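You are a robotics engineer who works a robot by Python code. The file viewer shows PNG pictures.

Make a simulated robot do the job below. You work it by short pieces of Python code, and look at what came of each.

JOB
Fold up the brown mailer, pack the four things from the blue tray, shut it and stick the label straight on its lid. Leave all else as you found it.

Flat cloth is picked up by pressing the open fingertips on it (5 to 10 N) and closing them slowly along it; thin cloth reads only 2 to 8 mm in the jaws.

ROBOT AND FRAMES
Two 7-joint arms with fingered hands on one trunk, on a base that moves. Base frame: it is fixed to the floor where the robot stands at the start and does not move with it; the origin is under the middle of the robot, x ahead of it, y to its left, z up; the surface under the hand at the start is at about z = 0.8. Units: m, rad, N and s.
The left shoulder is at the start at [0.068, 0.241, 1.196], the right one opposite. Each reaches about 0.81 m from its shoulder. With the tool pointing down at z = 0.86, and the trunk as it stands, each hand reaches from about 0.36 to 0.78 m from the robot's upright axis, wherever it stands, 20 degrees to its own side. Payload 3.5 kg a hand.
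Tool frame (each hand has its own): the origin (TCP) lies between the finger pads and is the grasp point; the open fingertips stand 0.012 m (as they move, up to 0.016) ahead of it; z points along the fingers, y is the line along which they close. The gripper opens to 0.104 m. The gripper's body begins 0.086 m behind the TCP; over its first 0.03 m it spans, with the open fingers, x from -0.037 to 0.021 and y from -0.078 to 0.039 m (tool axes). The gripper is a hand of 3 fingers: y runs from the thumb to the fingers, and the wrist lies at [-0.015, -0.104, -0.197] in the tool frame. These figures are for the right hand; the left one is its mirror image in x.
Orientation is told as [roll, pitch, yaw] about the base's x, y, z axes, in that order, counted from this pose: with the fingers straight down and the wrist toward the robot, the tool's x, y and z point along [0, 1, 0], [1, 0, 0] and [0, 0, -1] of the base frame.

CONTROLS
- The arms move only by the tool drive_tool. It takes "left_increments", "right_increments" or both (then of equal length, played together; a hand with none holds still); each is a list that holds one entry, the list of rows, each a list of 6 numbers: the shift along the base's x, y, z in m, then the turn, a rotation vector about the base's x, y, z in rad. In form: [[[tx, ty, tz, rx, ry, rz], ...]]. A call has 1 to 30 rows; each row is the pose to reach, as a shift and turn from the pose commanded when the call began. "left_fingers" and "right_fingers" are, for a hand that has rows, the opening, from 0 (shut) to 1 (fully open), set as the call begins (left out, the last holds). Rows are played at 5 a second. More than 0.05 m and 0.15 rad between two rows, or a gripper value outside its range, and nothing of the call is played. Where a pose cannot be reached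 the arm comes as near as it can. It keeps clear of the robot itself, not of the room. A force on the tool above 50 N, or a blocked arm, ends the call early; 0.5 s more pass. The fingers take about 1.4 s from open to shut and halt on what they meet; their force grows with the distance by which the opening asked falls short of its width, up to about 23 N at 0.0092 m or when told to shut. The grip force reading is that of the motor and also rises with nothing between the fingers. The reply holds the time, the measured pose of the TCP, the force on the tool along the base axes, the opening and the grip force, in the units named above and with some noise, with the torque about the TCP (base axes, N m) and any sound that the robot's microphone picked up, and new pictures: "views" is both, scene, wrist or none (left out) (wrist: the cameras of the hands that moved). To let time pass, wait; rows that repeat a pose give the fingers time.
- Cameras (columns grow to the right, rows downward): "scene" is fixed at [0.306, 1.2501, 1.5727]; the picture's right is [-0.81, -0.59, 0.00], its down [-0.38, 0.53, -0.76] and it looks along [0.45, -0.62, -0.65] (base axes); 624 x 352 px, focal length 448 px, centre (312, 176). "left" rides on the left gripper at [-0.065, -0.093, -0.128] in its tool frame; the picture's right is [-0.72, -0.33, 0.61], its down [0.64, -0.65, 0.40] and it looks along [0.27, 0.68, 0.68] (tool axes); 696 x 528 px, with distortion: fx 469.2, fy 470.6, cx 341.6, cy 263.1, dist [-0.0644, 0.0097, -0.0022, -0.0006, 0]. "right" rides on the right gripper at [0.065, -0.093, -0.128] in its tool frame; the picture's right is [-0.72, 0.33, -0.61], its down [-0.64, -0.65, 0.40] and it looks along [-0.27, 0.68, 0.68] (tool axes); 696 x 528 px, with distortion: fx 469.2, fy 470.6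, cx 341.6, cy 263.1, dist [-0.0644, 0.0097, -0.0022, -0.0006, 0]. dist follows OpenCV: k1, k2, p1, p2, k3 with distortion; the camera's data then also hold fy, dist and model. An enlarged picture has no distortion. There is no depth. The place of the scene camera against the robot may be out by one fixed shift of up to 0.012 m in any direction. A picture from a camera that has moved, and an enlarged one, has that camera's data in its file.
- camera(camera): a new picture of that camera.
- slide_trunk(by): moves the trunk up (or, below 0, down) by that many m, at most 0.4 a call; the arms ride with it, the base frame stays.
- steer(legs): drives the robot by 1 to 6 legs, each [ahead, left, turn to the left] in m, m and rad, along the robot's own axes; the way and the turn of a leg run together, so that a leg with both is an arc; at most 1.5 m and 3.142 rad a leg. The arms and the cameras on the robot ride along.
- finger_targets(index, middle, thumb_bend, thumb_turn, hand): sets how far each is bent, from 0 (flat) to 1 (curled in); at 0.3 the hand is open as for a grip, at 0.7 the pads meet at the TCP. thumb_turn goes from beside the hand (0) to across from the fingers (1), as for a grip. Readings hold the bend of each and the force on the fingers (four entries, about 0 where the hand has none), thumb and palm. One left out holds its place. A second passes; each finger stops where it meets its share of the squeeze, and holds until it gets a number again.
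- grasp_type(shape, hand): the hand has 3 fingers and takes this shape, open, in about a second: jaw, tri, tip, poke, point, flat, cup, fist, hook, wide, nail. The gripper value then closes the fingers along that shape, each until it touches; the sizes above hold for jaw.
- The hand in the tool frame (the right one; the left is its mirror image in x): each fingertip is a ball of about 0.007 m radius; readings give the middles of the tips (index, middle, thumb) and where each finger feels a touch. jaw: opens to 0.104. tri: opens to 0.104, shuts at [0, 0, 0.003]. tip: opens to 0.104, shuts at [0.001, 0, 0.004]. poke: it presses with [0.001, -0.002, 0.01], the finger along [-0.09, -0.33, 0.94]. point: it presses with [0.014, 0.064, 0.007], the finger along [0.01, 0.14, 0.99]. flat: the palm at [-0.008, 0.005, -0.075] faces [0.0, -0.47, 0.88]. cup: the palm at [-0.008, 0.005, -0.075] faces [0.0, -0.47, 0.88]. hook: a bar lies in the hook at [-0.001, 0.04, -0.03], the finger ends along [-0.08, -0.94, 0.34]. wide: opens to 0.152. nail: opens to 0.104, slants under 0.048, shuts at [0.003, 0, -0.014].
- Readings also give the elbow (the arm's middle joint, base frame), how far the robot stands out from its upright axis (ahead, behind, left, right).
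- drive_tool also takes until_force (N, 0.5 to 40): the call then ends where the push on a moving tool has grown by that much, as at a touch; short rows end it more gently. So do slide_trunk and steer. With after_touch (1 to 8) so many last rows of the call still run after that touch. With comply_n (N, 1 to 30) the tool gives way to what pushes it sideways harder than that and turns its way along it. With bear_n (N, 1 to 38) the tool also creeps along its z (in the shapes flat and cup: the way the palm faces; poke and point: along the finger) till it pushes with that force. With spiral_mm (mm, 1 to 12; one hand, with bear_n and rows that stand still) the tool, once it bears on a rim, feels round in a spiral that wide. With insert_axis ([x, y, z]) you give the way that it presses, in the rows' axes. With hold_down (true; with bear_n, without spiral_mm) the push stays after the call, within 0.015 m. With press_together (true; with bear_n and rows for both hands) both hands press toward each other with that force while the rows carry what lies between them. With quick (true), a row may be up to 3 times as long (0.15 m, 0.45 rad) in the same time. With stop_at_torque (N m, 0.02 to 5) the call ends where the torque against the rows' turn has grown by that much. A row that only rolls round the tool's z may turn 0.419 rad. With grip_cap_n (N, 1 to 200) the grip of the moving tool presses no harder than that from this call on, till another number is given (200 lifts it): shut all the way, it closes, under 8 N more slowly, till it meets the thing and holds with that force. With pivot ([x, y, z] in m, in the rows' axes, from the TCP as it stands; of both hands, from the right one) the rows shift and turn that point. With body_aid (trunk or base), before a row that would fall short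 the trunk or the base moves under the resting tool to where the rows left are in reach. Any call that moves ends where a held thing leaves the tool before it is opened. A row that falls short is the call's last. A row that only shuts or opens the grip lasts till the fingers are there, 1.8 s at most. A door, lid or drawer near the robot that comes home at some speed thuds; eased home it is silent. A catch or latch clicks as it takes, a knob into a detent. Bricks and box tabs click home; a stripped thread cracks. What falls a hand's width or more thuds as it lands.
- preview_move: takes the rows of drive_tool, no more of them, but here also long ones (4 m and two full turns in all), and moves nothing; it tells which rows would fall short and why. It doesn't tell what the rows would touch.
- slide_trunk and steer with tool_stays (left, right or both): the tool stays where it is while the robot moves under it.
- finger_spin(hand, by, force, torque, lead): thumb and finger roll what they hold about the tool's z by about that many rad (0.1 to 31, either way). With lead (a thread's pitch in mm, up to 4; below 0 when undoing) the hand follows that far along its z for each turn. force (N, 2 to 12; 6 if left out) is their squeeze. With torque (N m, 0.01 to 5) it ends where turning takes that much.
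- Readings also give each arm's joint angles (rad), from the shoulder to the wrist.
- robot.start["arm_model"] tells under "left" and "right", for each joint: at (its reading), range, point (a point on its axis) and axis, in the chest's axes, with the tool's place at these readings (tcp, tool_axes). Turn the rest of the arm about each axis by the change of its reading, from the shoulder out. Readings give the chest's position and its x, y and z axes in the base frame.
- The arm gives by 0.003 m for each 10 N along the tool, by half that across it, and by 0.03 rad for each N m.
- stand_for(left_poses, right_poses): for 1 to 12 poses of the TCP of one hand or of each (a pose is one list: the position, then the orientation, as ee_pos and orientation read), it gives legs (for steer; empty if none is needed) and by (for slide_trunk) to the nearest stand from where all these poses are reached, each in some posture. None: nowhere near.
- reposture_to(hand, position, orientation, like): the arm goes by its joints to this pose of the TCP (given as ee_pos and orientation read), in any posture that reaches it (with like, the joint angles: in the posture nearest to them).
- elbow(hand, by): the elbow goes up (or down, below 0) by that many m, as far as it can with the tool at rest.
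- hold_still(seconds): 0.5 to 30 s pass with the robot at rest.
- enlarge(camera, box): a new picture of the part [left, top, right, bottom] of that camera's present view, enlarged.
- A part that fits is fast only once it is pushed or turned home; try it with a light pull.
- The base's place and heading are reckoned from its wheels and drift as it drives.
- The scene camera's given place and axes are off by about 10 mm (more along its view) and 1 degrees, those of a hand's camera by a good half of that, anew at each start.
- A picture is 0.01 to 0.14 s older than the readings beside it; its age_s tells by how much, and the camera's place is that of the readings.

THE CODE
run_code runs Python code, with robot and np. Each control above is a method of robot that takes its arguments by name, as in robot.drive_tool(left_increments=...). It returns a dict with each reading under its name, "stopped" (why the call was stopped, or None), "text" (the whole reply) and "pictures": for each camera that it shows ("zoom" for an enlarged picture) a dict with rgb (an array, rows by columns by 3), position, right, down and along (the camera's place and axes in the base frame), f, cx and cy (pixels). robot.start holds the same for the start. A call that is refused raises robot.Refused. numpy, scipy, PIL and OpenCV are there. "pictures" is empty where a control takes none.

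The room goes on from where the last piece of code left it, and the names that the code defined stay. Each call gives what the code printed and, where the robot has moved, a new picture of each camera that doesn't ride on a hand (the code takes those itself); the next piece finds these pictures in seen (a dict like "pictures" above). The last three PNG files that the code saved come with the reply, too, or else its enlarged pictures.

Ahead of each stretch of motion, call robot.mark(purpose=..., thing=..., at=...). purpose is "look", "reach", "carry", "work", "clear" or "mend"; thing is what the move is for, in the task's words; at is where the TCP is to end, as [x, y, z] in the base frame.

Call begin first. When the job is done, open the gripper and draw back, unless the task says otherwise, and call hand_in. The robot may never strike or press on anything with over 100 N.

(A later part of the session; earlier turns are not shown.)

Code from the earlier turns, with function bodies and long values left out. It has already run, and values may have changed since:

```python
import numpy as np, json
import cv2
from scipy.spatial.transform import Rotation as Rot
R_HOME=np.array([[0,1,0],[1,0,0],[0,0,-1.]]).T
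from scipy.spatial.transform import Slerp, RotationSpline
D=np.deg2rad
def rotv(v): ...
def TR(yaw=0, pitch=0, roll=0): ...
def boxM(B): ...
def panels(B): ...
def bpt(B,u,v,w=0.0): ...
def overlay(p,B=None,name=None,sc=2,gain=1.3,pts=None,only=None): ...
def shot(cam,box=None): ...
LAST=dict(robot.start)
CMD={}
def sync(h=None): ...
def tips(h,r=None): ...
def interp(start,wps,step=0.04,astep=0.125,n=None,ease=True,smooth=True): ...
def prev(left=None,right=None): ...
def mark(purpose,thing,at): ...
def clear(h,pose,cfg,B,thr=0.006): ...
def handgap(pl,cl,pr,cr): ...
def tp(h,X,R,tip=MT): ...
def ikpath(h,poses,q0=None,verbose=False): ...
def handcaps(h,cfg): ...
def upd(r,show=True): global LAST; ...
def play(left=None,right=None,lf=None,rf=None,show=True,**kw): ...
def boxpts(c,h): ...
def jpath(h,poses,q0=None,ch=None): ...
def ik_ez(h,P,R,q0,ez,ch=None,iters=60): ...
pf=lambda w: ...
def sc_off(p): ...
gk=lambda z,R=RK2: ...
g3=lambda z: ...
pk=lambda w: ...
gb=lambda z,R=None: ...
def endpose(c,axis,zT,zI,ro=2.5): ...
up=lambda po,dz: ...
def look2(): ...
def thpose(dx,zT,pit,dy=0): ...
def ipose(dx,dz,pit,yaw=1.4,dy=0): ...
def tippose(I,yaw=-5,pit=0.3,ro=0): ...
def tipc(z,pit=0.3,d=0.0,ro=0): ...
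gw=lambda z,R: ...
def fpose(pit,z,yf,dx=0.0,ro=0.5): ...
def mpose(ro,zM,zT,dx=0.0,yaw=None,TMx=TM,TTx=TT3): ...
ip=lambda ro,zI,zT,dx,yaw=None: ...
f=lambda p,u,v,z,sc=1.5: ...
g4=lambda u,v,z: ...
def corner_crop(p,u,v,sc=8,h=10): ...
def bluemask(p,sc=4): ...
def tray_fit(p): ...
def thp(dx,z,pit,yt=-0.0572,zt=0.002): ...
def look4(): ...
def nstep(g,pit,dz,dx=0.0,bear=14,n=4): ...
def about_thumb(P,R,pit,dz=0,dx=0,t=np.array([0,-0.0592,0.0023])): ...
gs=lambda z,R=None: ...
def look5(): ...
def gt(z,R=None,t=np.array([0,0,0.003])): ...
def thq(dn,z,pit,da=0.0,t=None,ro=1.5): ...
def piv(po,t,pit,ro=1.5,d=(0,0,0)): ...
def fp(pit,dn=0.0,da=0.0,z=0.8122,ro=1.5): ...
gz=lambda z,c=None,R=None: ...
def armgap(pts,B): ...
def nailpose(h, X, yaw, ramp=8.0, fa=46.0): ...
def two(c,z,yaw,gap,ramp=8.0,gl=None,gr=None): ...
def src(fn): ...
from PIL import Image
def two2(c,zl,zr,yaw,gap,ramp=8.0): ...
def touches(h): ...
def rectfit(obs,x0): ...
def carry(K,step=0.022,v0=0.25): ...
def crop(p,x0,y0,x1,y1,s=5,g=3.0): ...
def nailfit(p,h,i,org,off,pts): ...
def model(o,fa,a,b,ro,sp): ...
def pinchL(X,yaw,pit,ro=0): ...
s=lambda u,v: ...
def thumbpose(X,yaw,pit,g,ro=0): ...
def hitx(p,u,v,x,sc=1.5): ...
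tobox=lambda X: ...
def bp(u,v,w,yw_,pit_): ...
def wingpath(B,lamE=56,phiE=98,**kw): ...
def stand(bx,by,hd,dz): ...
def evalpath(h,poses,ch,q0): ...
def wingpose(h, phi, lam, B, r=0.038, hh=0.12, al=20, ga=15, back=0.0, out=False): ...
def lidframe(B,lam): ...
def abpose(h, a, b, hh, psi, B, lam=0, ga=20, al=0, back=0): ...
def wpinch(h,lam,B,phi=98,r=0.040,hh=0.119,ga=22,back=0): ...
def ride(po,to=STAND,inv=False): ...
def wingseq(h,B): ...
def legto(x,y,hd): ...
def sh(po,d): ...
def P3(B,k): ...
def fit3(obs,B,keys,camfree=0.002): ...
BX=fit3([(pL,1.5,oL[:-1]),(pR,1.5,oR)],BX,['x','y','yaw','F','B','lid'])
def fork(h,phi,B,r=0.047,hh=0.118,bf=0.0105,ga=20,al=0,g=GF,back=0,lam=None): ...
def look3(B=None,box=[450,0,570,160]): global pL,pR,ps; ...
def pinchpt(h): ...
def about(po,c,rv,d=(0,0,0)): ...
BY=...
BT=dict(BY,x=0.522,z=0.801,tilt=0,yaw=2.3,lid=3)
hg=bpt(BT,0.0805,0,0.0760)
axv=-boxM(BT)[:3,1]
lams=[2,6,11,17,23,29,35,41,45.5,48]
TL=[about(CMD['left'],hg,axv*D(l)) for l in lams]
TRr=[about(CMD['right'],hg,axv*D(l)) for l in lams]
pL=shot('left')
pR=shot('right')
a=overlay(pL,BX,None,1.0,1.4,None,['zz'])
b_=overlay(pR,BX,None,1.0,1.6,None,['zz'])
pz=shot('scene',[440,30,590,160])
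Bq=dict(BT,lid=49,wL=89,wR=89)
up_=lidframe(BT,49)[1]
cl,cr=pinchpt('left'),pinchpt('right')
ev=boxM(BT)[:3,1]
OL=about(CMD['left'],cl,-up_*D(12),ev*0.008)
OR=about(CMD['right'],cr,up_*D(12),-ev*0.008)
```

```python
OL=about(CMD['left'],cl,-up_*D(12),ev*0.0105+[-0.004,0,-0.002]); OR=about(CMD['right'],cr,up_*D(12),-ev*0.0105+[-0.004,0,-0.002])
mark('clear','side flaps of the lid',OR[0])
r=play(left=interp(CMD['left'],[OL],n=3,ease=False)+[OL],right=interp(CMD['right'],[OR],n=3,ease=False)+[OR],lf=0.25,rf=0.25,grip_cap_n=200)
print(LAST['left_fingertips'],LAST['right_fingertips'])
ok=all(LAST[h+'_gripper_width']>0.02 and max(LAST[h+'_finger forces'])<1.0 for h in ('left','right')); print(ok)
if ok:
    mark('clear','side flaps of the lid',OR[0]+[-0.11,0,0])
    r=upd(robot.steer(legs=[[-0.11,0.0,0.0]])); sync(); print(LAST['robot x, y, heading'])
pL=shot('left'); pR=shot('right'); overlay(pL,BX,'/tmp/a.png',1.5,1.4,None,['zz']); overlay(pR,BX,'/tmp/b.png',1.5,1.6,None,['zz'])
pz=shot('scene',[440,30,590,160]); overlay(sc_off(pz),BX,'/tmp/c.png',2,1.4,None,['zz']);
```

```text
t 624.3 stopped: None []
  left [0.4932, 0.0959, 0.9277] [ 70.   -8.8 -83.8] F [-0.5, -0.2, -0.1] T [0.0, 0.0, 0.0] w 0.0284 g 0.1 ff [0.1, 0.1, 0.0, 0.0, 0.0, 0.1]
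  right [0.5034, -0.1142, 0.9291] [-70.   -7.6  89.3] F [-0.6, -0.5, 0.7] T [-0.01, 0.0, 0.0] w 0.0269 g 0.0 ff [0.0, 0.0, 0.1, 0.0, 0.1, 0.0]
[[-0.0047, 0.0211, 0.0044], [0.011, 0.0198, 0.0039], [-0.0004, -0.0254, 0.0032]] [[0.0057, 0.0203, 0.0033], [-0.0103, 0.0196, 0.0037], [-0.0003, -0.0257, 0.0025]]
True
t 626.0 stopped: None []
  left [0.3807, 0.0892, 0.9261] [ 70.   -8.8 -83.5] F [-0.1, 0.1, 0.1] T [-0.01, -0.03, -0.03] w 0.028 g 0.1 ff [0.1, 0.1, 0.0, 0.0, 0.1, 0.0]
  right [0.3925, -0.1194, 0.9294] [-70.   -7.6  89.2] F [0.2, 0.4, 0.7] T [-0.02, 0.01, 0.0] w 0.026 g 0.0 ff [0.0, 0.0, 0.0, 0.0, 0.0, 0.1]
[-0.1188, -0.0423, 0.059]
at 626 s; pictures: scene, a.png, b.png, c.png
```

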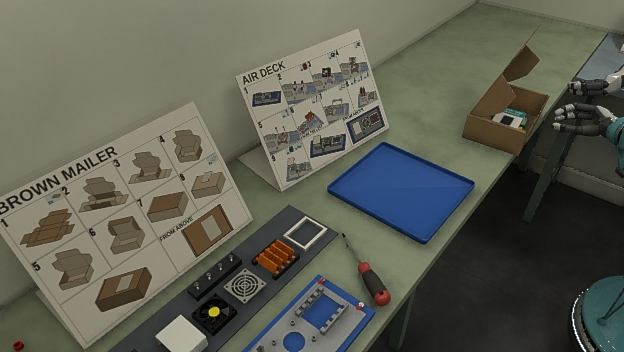

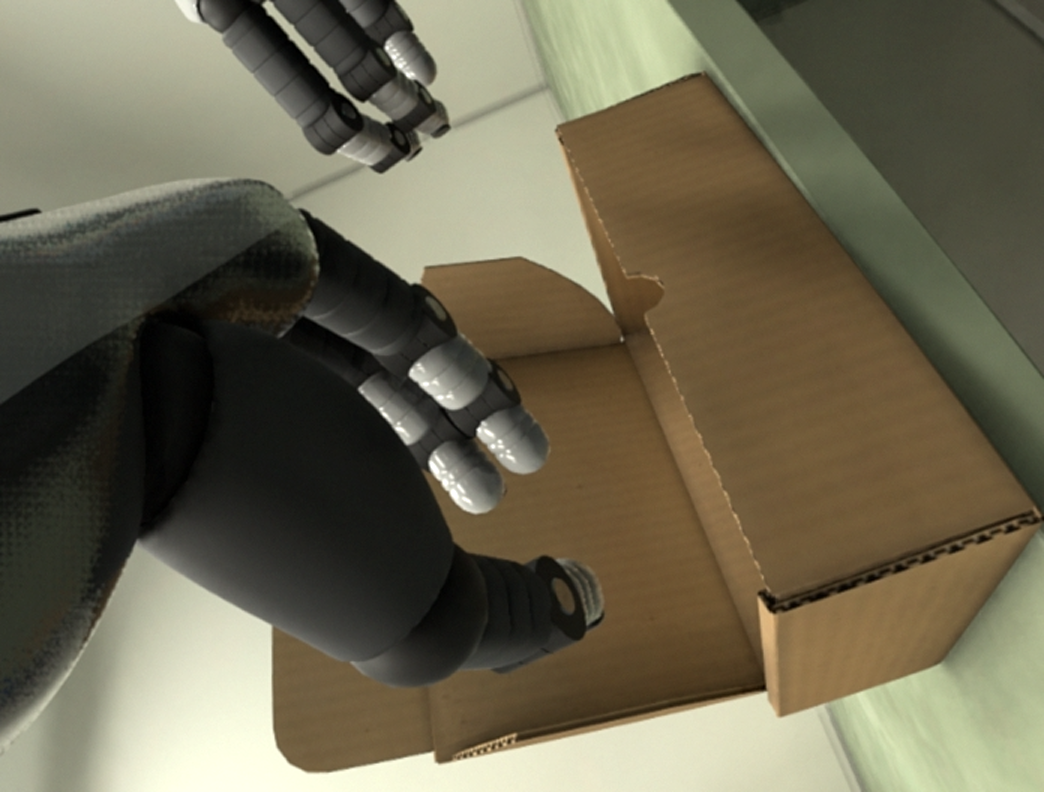

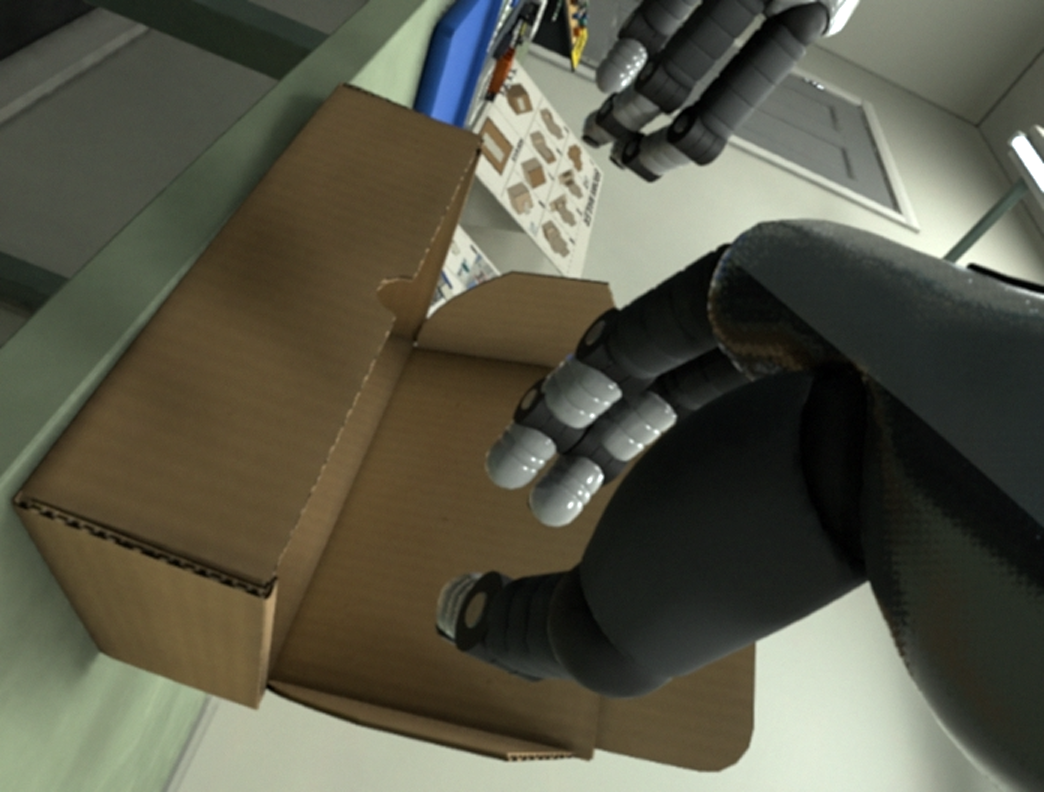

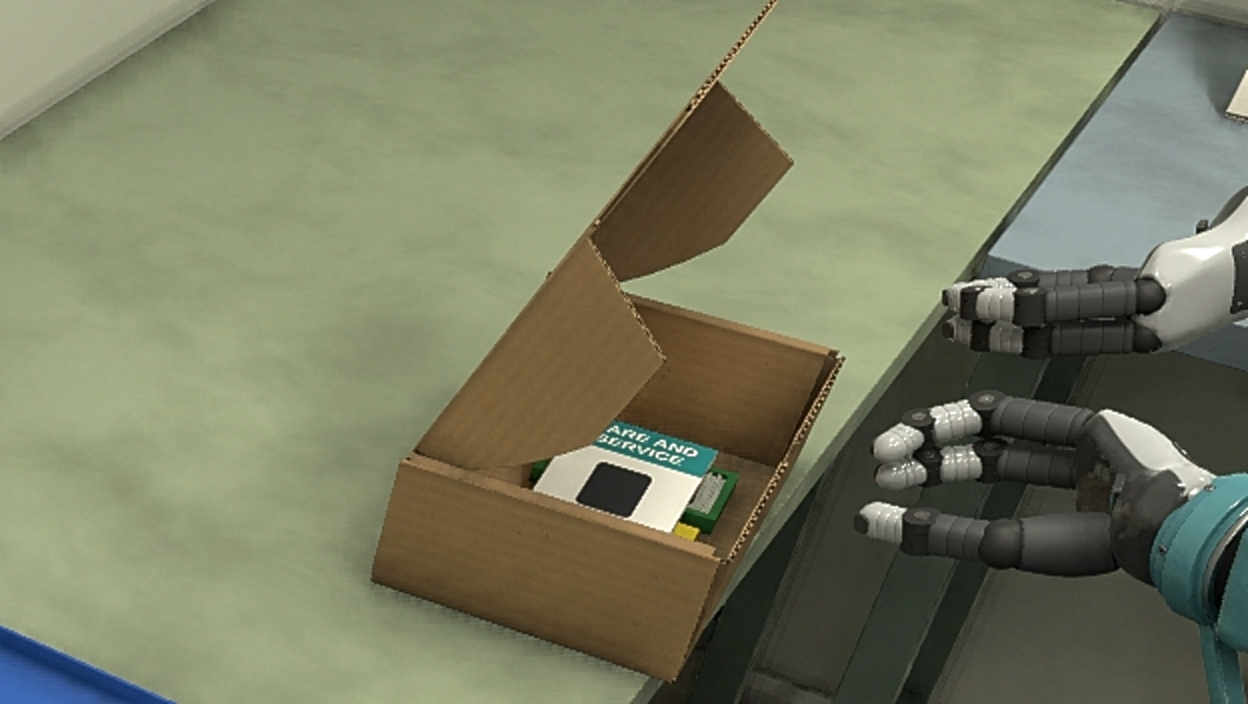

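```python
oL=[(('F',0.0753,0.1208,-0.0015),(557,130)),(('box',-0.0815,-0.1225,0),(702,71)),(('F',0.0753,-0.1208,-0.0015),(769,596)),(('box',-0.0815,0.1225,0),(1038,512)),(('box',0.081,0.1247,0.0765),(779,716)),(('box',0.081,0.1247,0),(941,661)),(('wR',0.0666,0.068,0),(521,258)),(('wR',0.0666,0.126,0),(425,268)),(('lid',0.157,0.1115,0),(438,762)),(('wL',0.0666,-0.126,0),(516,739)),(('flap',0.071,0.087,0),(274,742)),(('lid',0,-0.1115,0),(622,341))]
oR=[(('F',0.0753,-0.1208,-0.0015),(481,136)),(('box',-0.0815,0.1225,0),(342,84)),(('F',0.0753,0.1208,-0.0015),(273,581)),(('box',-0.0815,-0.1225,0),(16,498)),(('box',0.081,-0.1247,0.0765),(258,708)),(('box',0.081,-0.1247,0),(101,652)),(('wL',0.0666,-0.068,0),(513,271)),(('wL',0.0666,-0.126,0),(608,283)),(('lid',0.157,-0.1115,0),(592,757)),(('wR',0.0666,0.126,0),(507,756)),(('flap',0.071,-0.087,0),(752,742)),(('lid',0,0.1115,0),(415,346))]
BY=fit3([(pL,1.5,oL),(pR,1.5,oR)],dict(BT,wL=87,wR=87,lid=26,tilt=0,z=0.801),['x','y','yaw','F','B','lid','wL','wR','flap'],camfree=0.003)
overlay(pL,BY,'/tmp/a.png',1.5,1.4); overlay(pR,BY,'/tmp/b.png',1.5,1.6); overlay(sc_off(pz),BY,'/tmp/c.png',1.6,1.4);
```

```text
{'x': 0.5252, 'y': -0.0102, 'yaw': 2.0846, 'F': 87.7798, 'B': 92.052, 'lid': 18.4065, 'wL': 79.3348, 'wR': 71.2729, 'flap': -10.6524} cam offs [ 1.6 -0.5 -0.4 -1.6  0.5 -3.7]
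  res [0.7 0.6 1.2 1.  0.6 1.  0.3 1.7 1.7 0.1 0.7 2.5 0.9 2.2 0.5 0.5 1.2 1.8 1.7 0.4 2.2 2.2 2.1 3.4]
at 626 s; pictures: a.png, b.png, c.png
```

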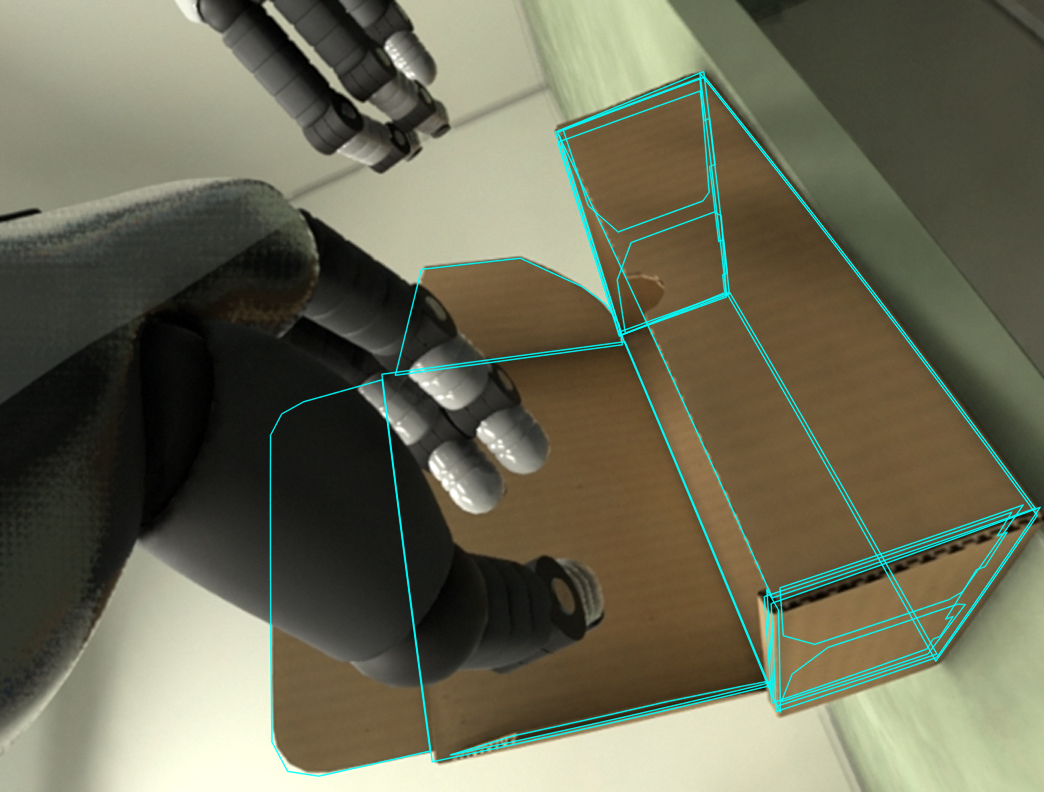

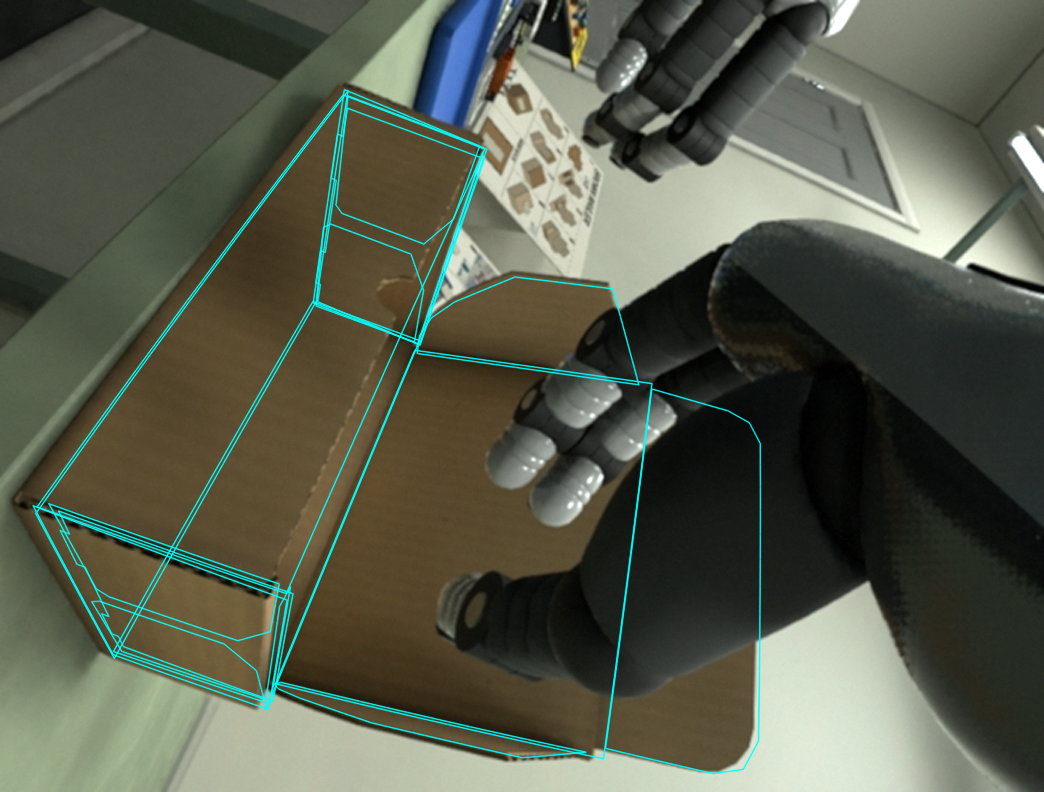

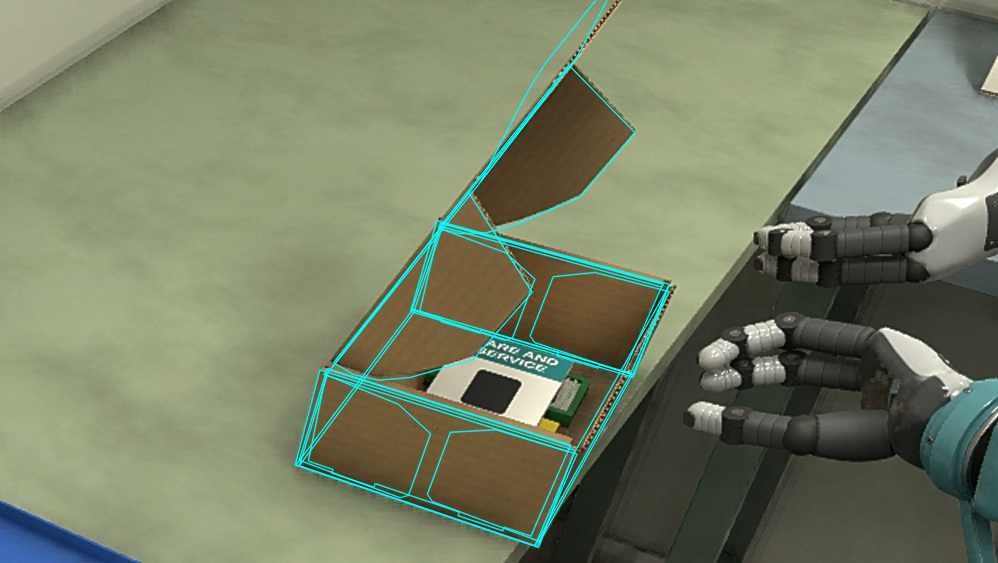

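```python
za=shot('left',[430,400,550,490]); zb=shot('right',[140,410,260,500]); zc=shot('scene',[462,88,522,133]); zd=shot('left',[370,170,470,245]); ze=shot('right',[240,170,340,245])
g=lambda p,k: np.clip(p['rgb'].astype(float)*k,0,255).astype(np.uint8)
Image.fromarray(np.hstack([g(za,1.8),g(zb,2.2)])).save('/tmp/a.png'); Image.fromarray(np.hstack([g(zd,1.8),g(ze,2.2)])).save('/tmp/b.png'); Image.fromarray(cv2.resize(g(zc,1.6),None,fx=2,fy=2,interpolation=cv2.INTER_CUBIC)).save('/tmp/c.png')
```

```text
at 626 s; pictures: a.png, b.png, c.png
```

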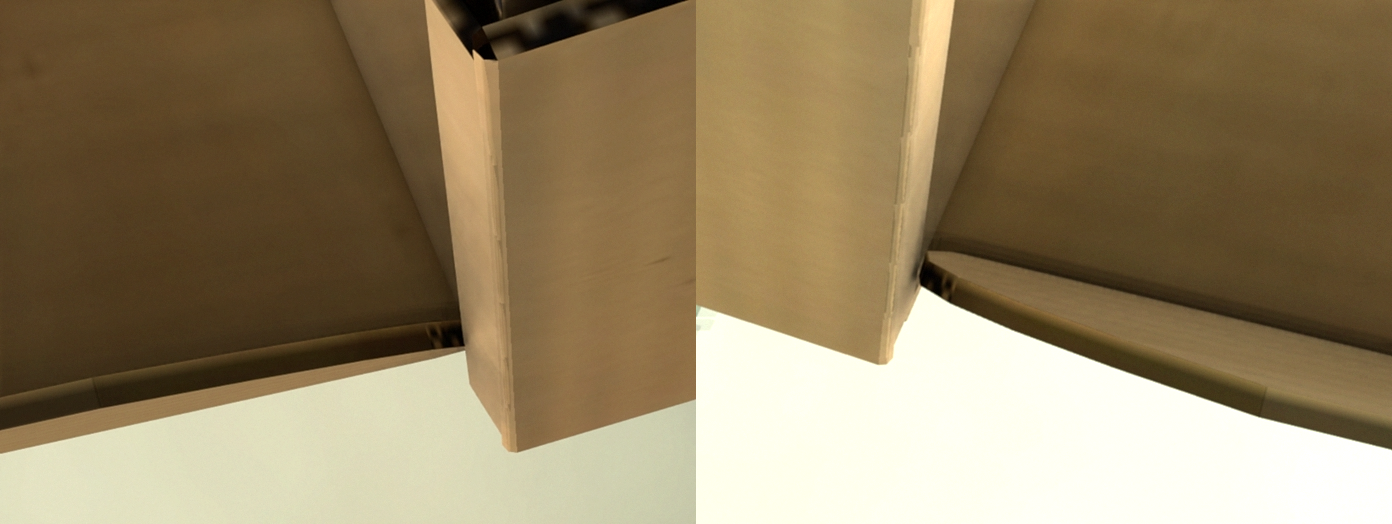

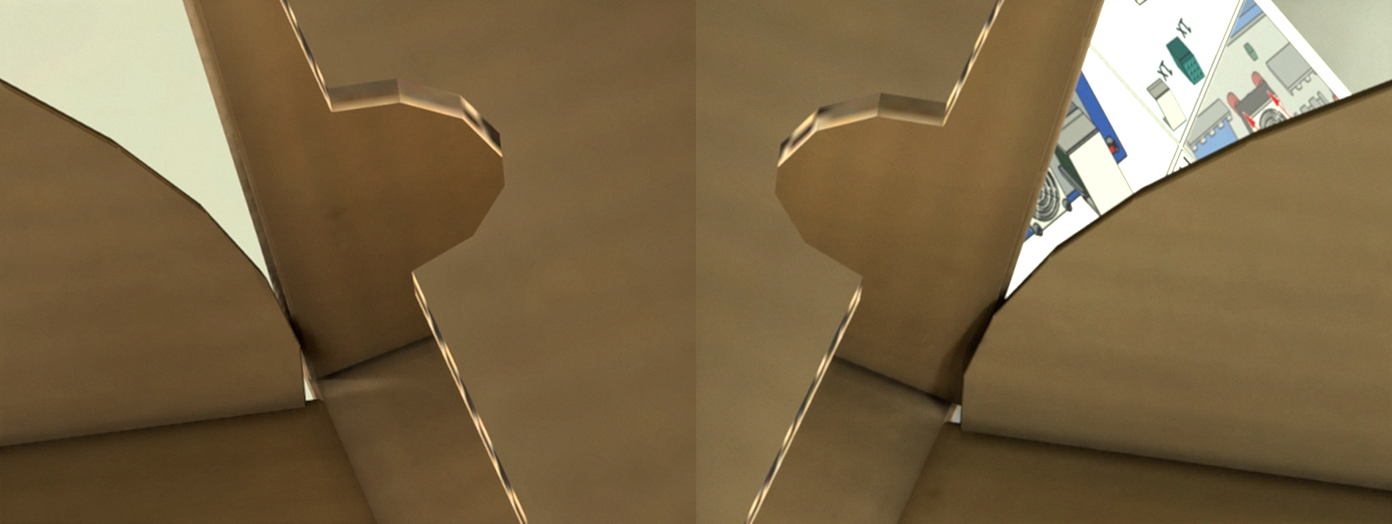

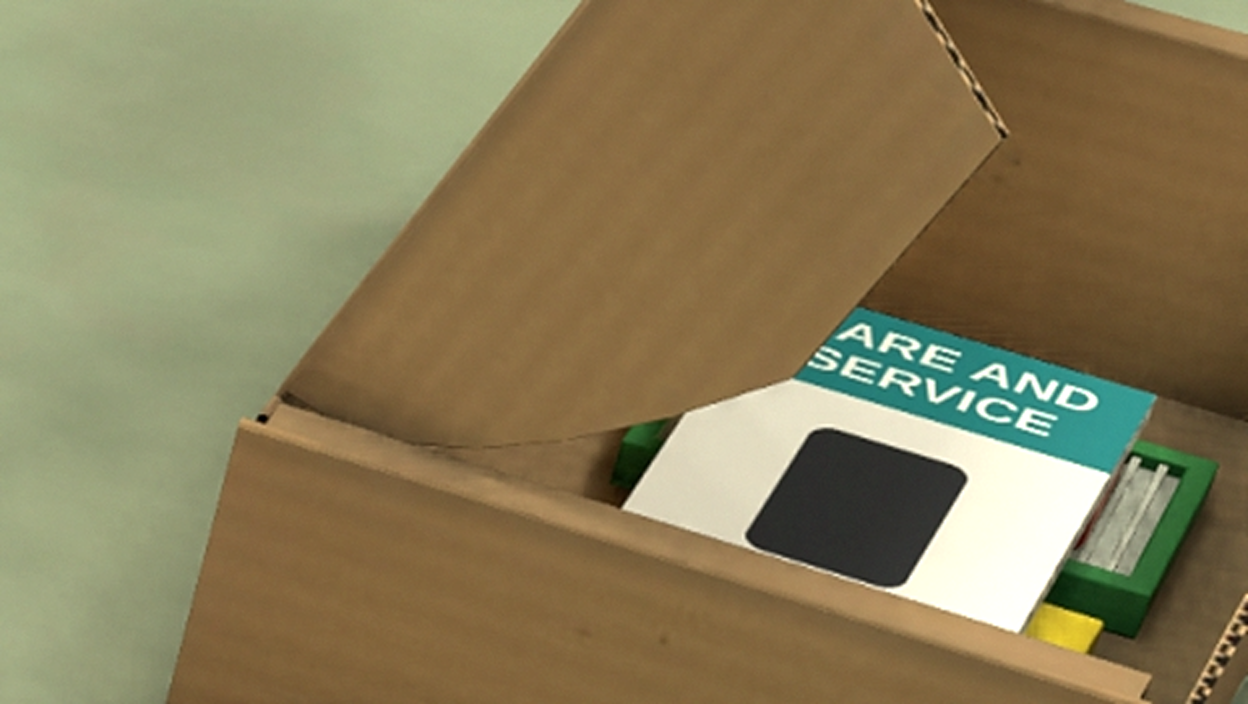

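```python
BX=dict(BY,flap=0,B=90.0,lid=20.5); BOX=dict(BX)
mark('reach','left wall and front flap of the mailer',CMD['left'][0])
r=upd(robot.grasp_type(shape='poke',hand='left'),False); r=upd(robot.grasp_type(shape='poke',hand='right'))
print(LAST['left_fingertips'],LAST['right_fingertips'],LAST['left_bend'])
pL=shot('left'); pR=shot('right'); overlay(pL,BX,'/tmp/a.png',1.2,1.4,list(tips('right'))+list(tips('left')),['zz'])
pz=shot('scene',[540,65,624,145]); overlay(sc_off(pz),BX,'/tmp/c.png',2,1.4,list(tips('right'))+list(tips('left')),['zz']);
```

```text
t 629.2 stopped: None []
  left [0.3808, 0.0892, 0.9266] [ 70.   -8.8 -83.6] F [-0.2, 0.1, -0.7] T [0.02, 0.04, -0.01] w 0.0 g 0.1 ff [0.0, 0.0, 0.0, 0.0, 0.0, 0.0]
  right [0.3914, -0.1198, 0.9283] [-70.   -7.6  89.2] F [0.4, -0.8, -0.4] T [0.02, -0.04, -0.02] w 0.0 g 0.0 ff [0.1, 0.1, 0.0, 0.0, 0.0, 0.0]
[[-0.0018, 0.001, 0.0041], [0.0086, -0.0045, -0.0475], [-0.006, -0.003, -0.0412]] [[0.0003, 0.0064, 0.0052], [-0.0086, -0.0028, -0.0432], [0.0101, 0.0012, -0.0384]] [0.71, 0.93, 1.0, 1.0]
at 629 s; pictures: scene, a.png, c.png
```

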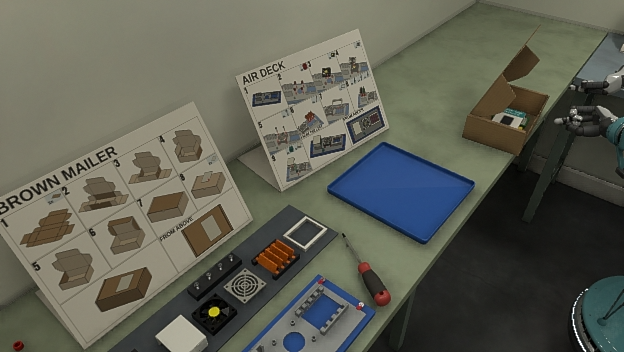

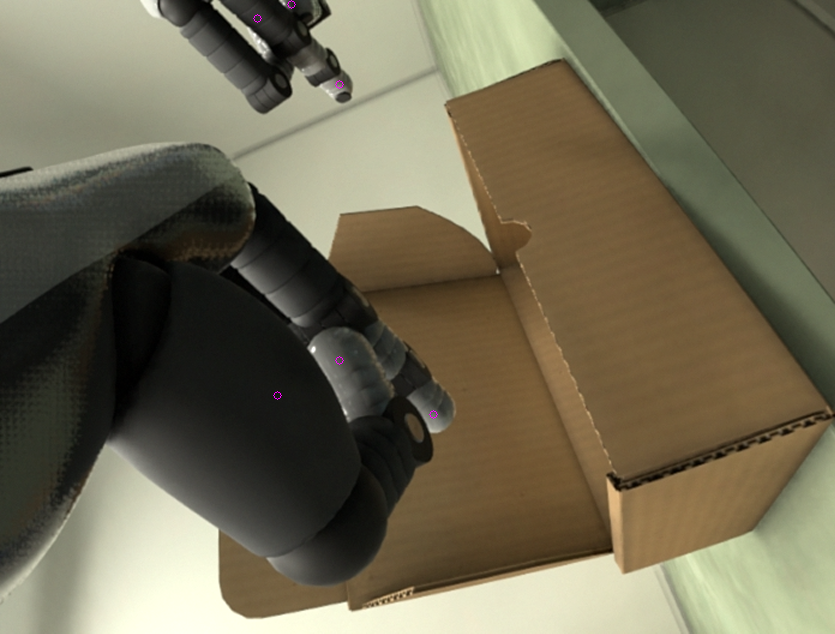

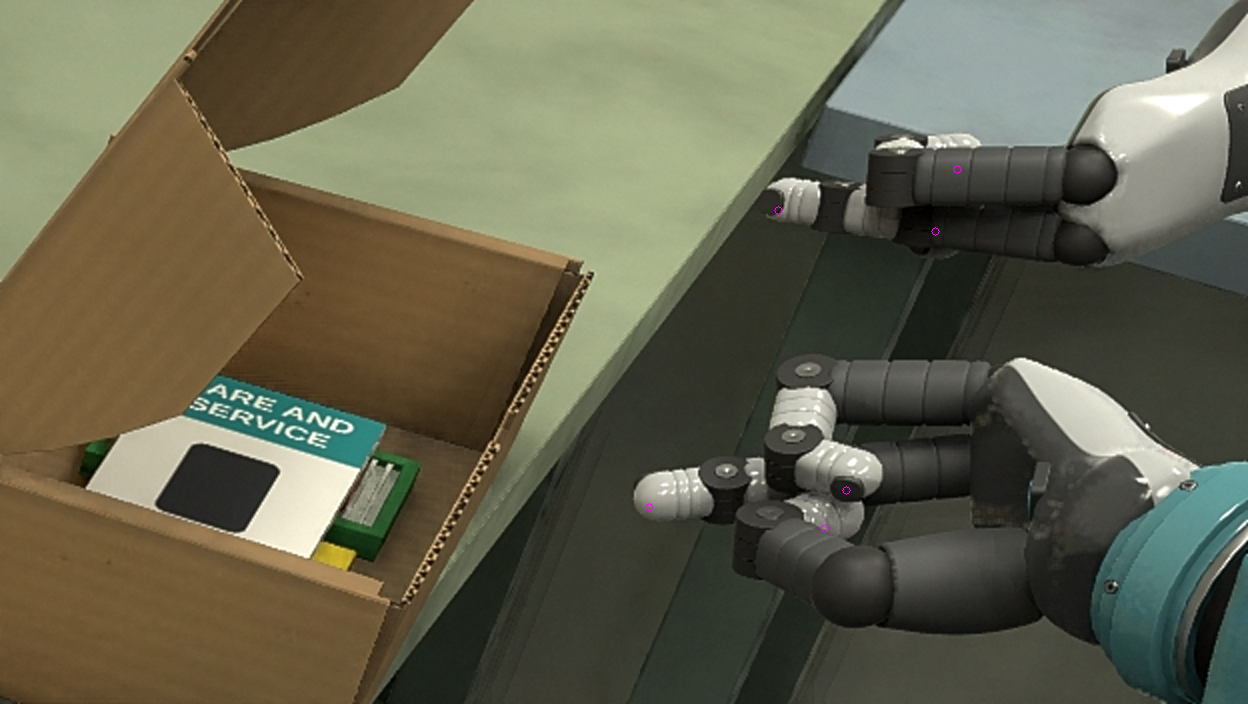

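```python
_hc2=handcaps
def handcaps(h,cfg):
    if cfg!='poke': return _hc2(h,cfg)
    I=[(0.011,0.028,-0.078),(0.007,0.021,-0.032),(0.003,0.008,-0.013),(0.0015,0.001,0.004)]
    Md=[(-0.011,0.03,-0.082),(-0.011,0.031,-0.03),(-0.010,0.005,-0.03),(-0.0086,-0.0045,-0.0475)]
    T=[(0.008,-0.033,-0.09),(0.004,-0.042,-0.05),(0.004,-0.016,-0.024),(0.006,-0.003,-0.041)]
    C=[]
    for nm,L,rs in (('index',I,[.009,.0088,.008,.007]),('middle',Md,[.009,.0095,.009,.007]),('thumb',T,[.018,.012,.011,.0075])):
        for i in range(3):
            for t in np.linspace(0,1,6): C.append((nm+str(i),np.array(L[i])*(1-t)+np.array(L[i+1])*t,rs[i]*(1-t)+rs[i+1]*t))
    for sx in (-0.012,0.008):
        for t in np.linspace(0,1,7): C.append(('palm',np.array([sx,0.02-0.07*t,-0.088-0.037*t]),0.018))
    C+=[('flange',np.array([-0.012,-0.06,-0.15]),0.04),('wrist',np.array([-0.015,-0.104,-0.197]),0.042),('cam',np.array([0.067,-0.100,-0.136]),0.023)]
    X=np.array([c[1] for c in C]); return [c[0] for c in C],(X*[-1,1,1] if h=='left' else X),np.array([c[2] for c in C])
PT=np.array([0.0015,0.001,0.004])
def flappose(lam,phi,r,v,yaw,pit,B,off=0.0085):
    M=panels(dict(B,lid=lam,flap=phi))['flap'][0]; X=(M@[r,v,-off,1])[:3]; return tp('right',X,TR(yaw+B['yaw'],pit,0),PT)
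SCH=[(20.5,0,5),(28,10,6),(33,25,9),(38,50,17),(42,75,33),(47,100,55),(52,110,65),(62,107,70),(70,104,70)]
def flapseq(B,v,yaw,sch=SCH):
    return [flappose(l,p,0.062-0.007*D((l+p-90-pit)+74.5),v,yaw,pit,B) for l,p,pit in sch]
FS=flapseq(BX,0.025,15)
stage=lambda l,p: dict(BX,lid=l,flap=p,wL=min(88,79+(l-20)*0.5),wR=min(88,71+(l-20)*0.9))
for (l,p,_),po in zip(SCH,FS): print(l,p,po[0].round(3),clear('right',po,'poke',stage(l,p),0.006))
def holdL(u,yaw,pit,lean,v=0.1205,w=0.0847): 
    R=TR(BX['yaw'],0,0)@R_HOME.T@rotv(np.array([-D(lean),0,0]))@TR(yaw,pit,0); return tp('left',bpt(BX,u,v,w),R,PT)
for u in (-0.02,-0.04):
    for yw in (0,-20,-40):
        for lean in (15,25):
            po=holdL(u,yw,19,lean); cl_=set()
            for l,p,_ in SCH+[(80,96,0)]: cl_|=set(c_ for c_ in clear('left',po,'poke',stage(l,p),0.002) if c_[0] in 'wfl')
            worst=sorted(cl_,key=lambda s_:int(s_.split()[-1]))[:2]
            print(u,yw,lean,'load in tool',(po[1].T@[0,0,-1]).round(2),worst,min(handgap(po,'poke',q,'poke') for q in FS))
```

```text
20.5 0 [0.535 0.013 1.089] ['flap/index2- 0']
28 10 [0.499 0.012 1.071] ['flap/index2- -0']
33 25 [0.473 0.011 1.05 ] ['flap/index2- 0']
38 50 [0.451 0.01  1.014] ['flap/index2- 0']
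42 75 [0.445 0.01  0.979] ['flap/index2- -0']
47 100 [0.45  0.01  0.946] ['flap/index2- -0']
52 110 [0.453 0.01  0.927] ['flap/index2- -0']
62 107 [0.444 0.009 0.901] ['flap/index2- -0']
70 104 [0.44  0.009 0.881] ['F/index2+ -3', 'flap/index2- -0']
-0.02 0 15 load in tool [ 0.26 -0.31  0.91] ['wL/index0- -6', 'wL/index1- -5'] (np.float64(0.032), 'cam', 'palm')
-0.02 0 25 load in tool [ 0.42 -0.3   0.86] ['wL/index2- -2', 'wL/index2- -1'] (np.float64(0.052), 'cam', 'palm')
-0.02 -20 15 load in tool [ 0.24 -0.4   0.88] ['wL/index1- -6', 'wL/index0- -4'] (np.float64(0.08), 'cam', 'cam')
-0.02 -20 25 load in tool [ 0.4  -0.43  0.81] ['wL/index2- -2', 'wL/index2- -1'] (np.float64(0.093), 'cam', 'cam')
-0.02 -40 15 load in tool [ 0.2  -0.47  0.86] ['wL/index0- -7', 'wL/index0- -4'] (np.float64(0.094), 'index0', 'index2')
-0.02 -40 25 load in tool [ 0.32 -0.55  0.77] ['wL/index2- -2', 'wL/index2- -1'] (np.float64(0.098), 'index2', 'index2')
-0.04 0 15 load in tool [ 0.26 -0.31  0.91] ['wL/index2- -2', 'wL/index2- -1'] (np.float64(0.037), 'cam', 'palm')
-0.04 0 25 load in tool [ 0.42 -0.3   0.86] ['wL/index2- -2', 'wL/index2- -1'] (np.float64(0.049), 'cam', 'cam')
-0.04 -20 15 load in tool [ 0.24 -0.4   0.88] ['wL/index0- -3', 'wL/index2- -2'] (np.float64(0.069), 'cam', 'cam')
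-0.04 -20 25 load in tool [ 0.4  -0.43  0.81] ['wL/index2- -2', 'wL/index2- -1'] (np.float64(0.083), 'cam', 'cam')
-0.04 -40 15 load in tool [ 0.2  -0.47  0.86] ['wL/index0- -2', 'wL/index2- -2'] (np.float64(0.086), 'index0', 'index2')
-0.04 -40 25 load in tool [ 0.32 -0.55  0.77] ['wL/index2- -2', 'wL/index2- -1'] (np.float64(0.089), 'index2', 'index2')
at 629 s; pictures: none, as the robot has not moved
```

```python
HLD=holdL(-0.033,-15,15,21,v=0.1218); HLDh=sh(HLD,[-0.002,0.002,0.014])
sl=Slerp([0,1],Rot.from_matrix([CMD['left'][1],HLD[1]]))
FS=flapseq(BX,0.025,15); F00=flappose(20.5,0,0.062,0.025,15,5,BX,off=0.016); sr=Slerp([0,1],Rot.from_matrix([CMD['right'][1],F00[1]]))
pr_=interp(CMD['right'],[(np.array([0.42,-0.08,1.04]),sr(0.45).as_matrix()),(np.array([0.485,-0.015,1.125]),sr(0.85).as_matrix()),sh(F00,[0.002,0,0.024]),F00])
pl=interp(CMD['left'],[(np.array([0.43,0.145,0.935]),sl(0.6).as_matrix()),HLDh],n=len(pr_))
print(len(pr_),ikpath('left',pl+[HLD]),ikpath('right',pr_),ikpath('right',interp(F00,FS),ikpath('right',pr_)[1]))
print([c_ for p in pl for c_ in clear('left',p,'poke',BX,0.012)],[c_ for p in pr_ for c_ in clear('right',p,'poke',BX,0.012)],min(handgap(a,'poke',b_,'poke') for a,b_ in zip(pl,pr_)))
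prev(left=pl,right=pr_)
jpath('right',FS,ikpath('right',pr_)[1])
```

```text
15 ('err 0.0000 margin 0.36 elbow z 1.045', array([ 0.99,  0.69, -1.13,  1.61,  0.56, -0.56,  0.98])) ('err 0.0000 margin 0.24 elbow z 1.017', array([ 1.58, -0.  , -1.  ,  1.03,  0.71, -1.38,  0.61])) ('err 0.0000 margin 0.46 elbow z 0.959', array([ 0.77,  0.25, -1.51,  1.36, -1.38, -1.16,  2.09]))
['wL/index0- 11', 'wL/index0- 5'] ['flap/index2- 7'] (np.float64(0.131), 'palm', 'palm')
every row is in reach
left fingertips at the last pose, as now bent (base frame): [[0.486, 0.112, 0.901], [0.47, 0.142, 0.94], [0.469, 0.126, 0.94]]
right fingertips at the last pose, as now bent (base frame): [[0.547, 0.016, 1.087], [0.537, 0.002, 1.134], [0.536, 0.022, 1.131]]
[0.535 0.013 1.089] [ 1.58  0.02 -1.03  1.08  0.73 -1.39  0.65] 0.0 0.43 elbow [ 0.26 -0.24  1.18] d 0.527
[0.499 0.012 1.071] [ 1.52  0.12 -1.09  1.34  0.71 -1.45  0.8 ] 0.0 0.52 elbow [ 0.26 -0.27  1.16] d 0.490
[0.473 0.011 1.05 ] [ 1.46  0.19 -1.15  1.55  0.65 -1.46  0.93] 0.0 0.55 elbow [ 0.26 -0.29  1.14] d 0.455
[0.451 0.01  1.014] [ 1.36  0.28 -1.25  1.77  0.43 -1.41  1.11] 0.0 0.59 elbow [ 0.25 -0.32  1.11] d 0.413
[0.445 0.01  0.979] [ 1.19  0.35 -1.38  1.89 -0.04 -1.3   1.31] 0.0 0.62 elbow [ 0.22 -0.34  1.06] d 0.387
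[0.45  0.01  0.946] [ 0.98  0.36 -1.49  1.75 -0.76 -1.15  1.64] 0.0 0.76 elbow [ 0.19 -0.34  1.01] d 0.416
[0.453 0.01  0.927] [ 0.89  0.32 -1.51  1.58 -1.1  -1.13  1.88] 0.0 0.72 elbow [ 0.17 -0.33  0.98] d 0.450
[0.444 0.009 0.901] [ 0.82  0.27 -1.53  1.43 -1.31 -1.17  2.04] 0.0 0.67 elbow [ 0.15 -0.32  0.97] d 0.476
[0.44  0.009 0.881] [ 0.79  0.25 -1.53  1.36 -1.36 -1.17  2.1 ] 0.0 0.65 elbow [ 0.15 -0.31  0.96] d 0.488
at 629 s; pictures: scene
```

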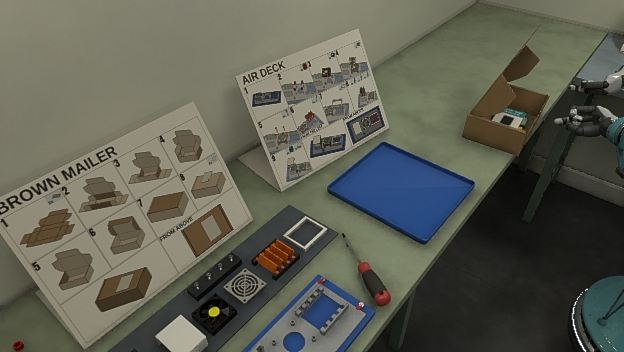

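```python
mark('reach','left wall and front flap of the mailer',F00[0])
r=play(left=pl,right=pr_)
print(LAST['left_fingertips'],LAST['right_fingertips'],LAST['left_joint angles'],LAST['right_joint angles'])
pL=shot('left'); pR=shot('right'); tgt=[bpt(BX,-0.033,0.1218,0.0777)]
overlay(pL,BX,'/tmp/a.png',1.5,1.4,tgt+[tips('left')[0]]); overlay(pR,BX,'/tmp/b.png',1.5,1.5,[tips('right')[0]])
pz=shot('scene',[440,0,590,160]); overlay(sc_off(pz),BX,'/tmp/c.png',2,1.4,tgt+[tips('left')[0],tips('right')[0]],['zz']);
```

```text
t 632.7 stopped: None []
  left [0.4841, 0.1148, 0.9021] [-21.6 -19.2  -6.8] F [-0.2, -0.6, 0.0] T [0.0, 0.02, 0.0] w 0.0 g 0.1 ff [0.0, 0.0, 0.1, 0.0, 0.1, 0.0]
  right [0.5409, 0.0131, 1.092] [ 0.1 -5.1 17.1] F [0.7, 0.9, -0.5] T [-0.02, -0.01, -0.04] w 0.0 g 0.0 ff [0.0, 0.0, 0.0, 0.0, 0.0, 0.0]
[[-0.0018, 0.001, 0.0041], [0.0086, -0.0045, -0.0475], [-0.006, -0.003, -0.0412]] [[0.0022, 0.0003, 0.0027], [-0.0093, -0.0038, -0.0472], [0.0056, -0.0028, -0.0415]] [1.03, 0.721, -1.155, 1.649, 0.585, -0.583, 0.998] [1.536, -0.024, -0.904, 1.047, 0.623, -1.424, 0.574]
at 633 s; pictures: scene, a.png, b.png, c.png
```

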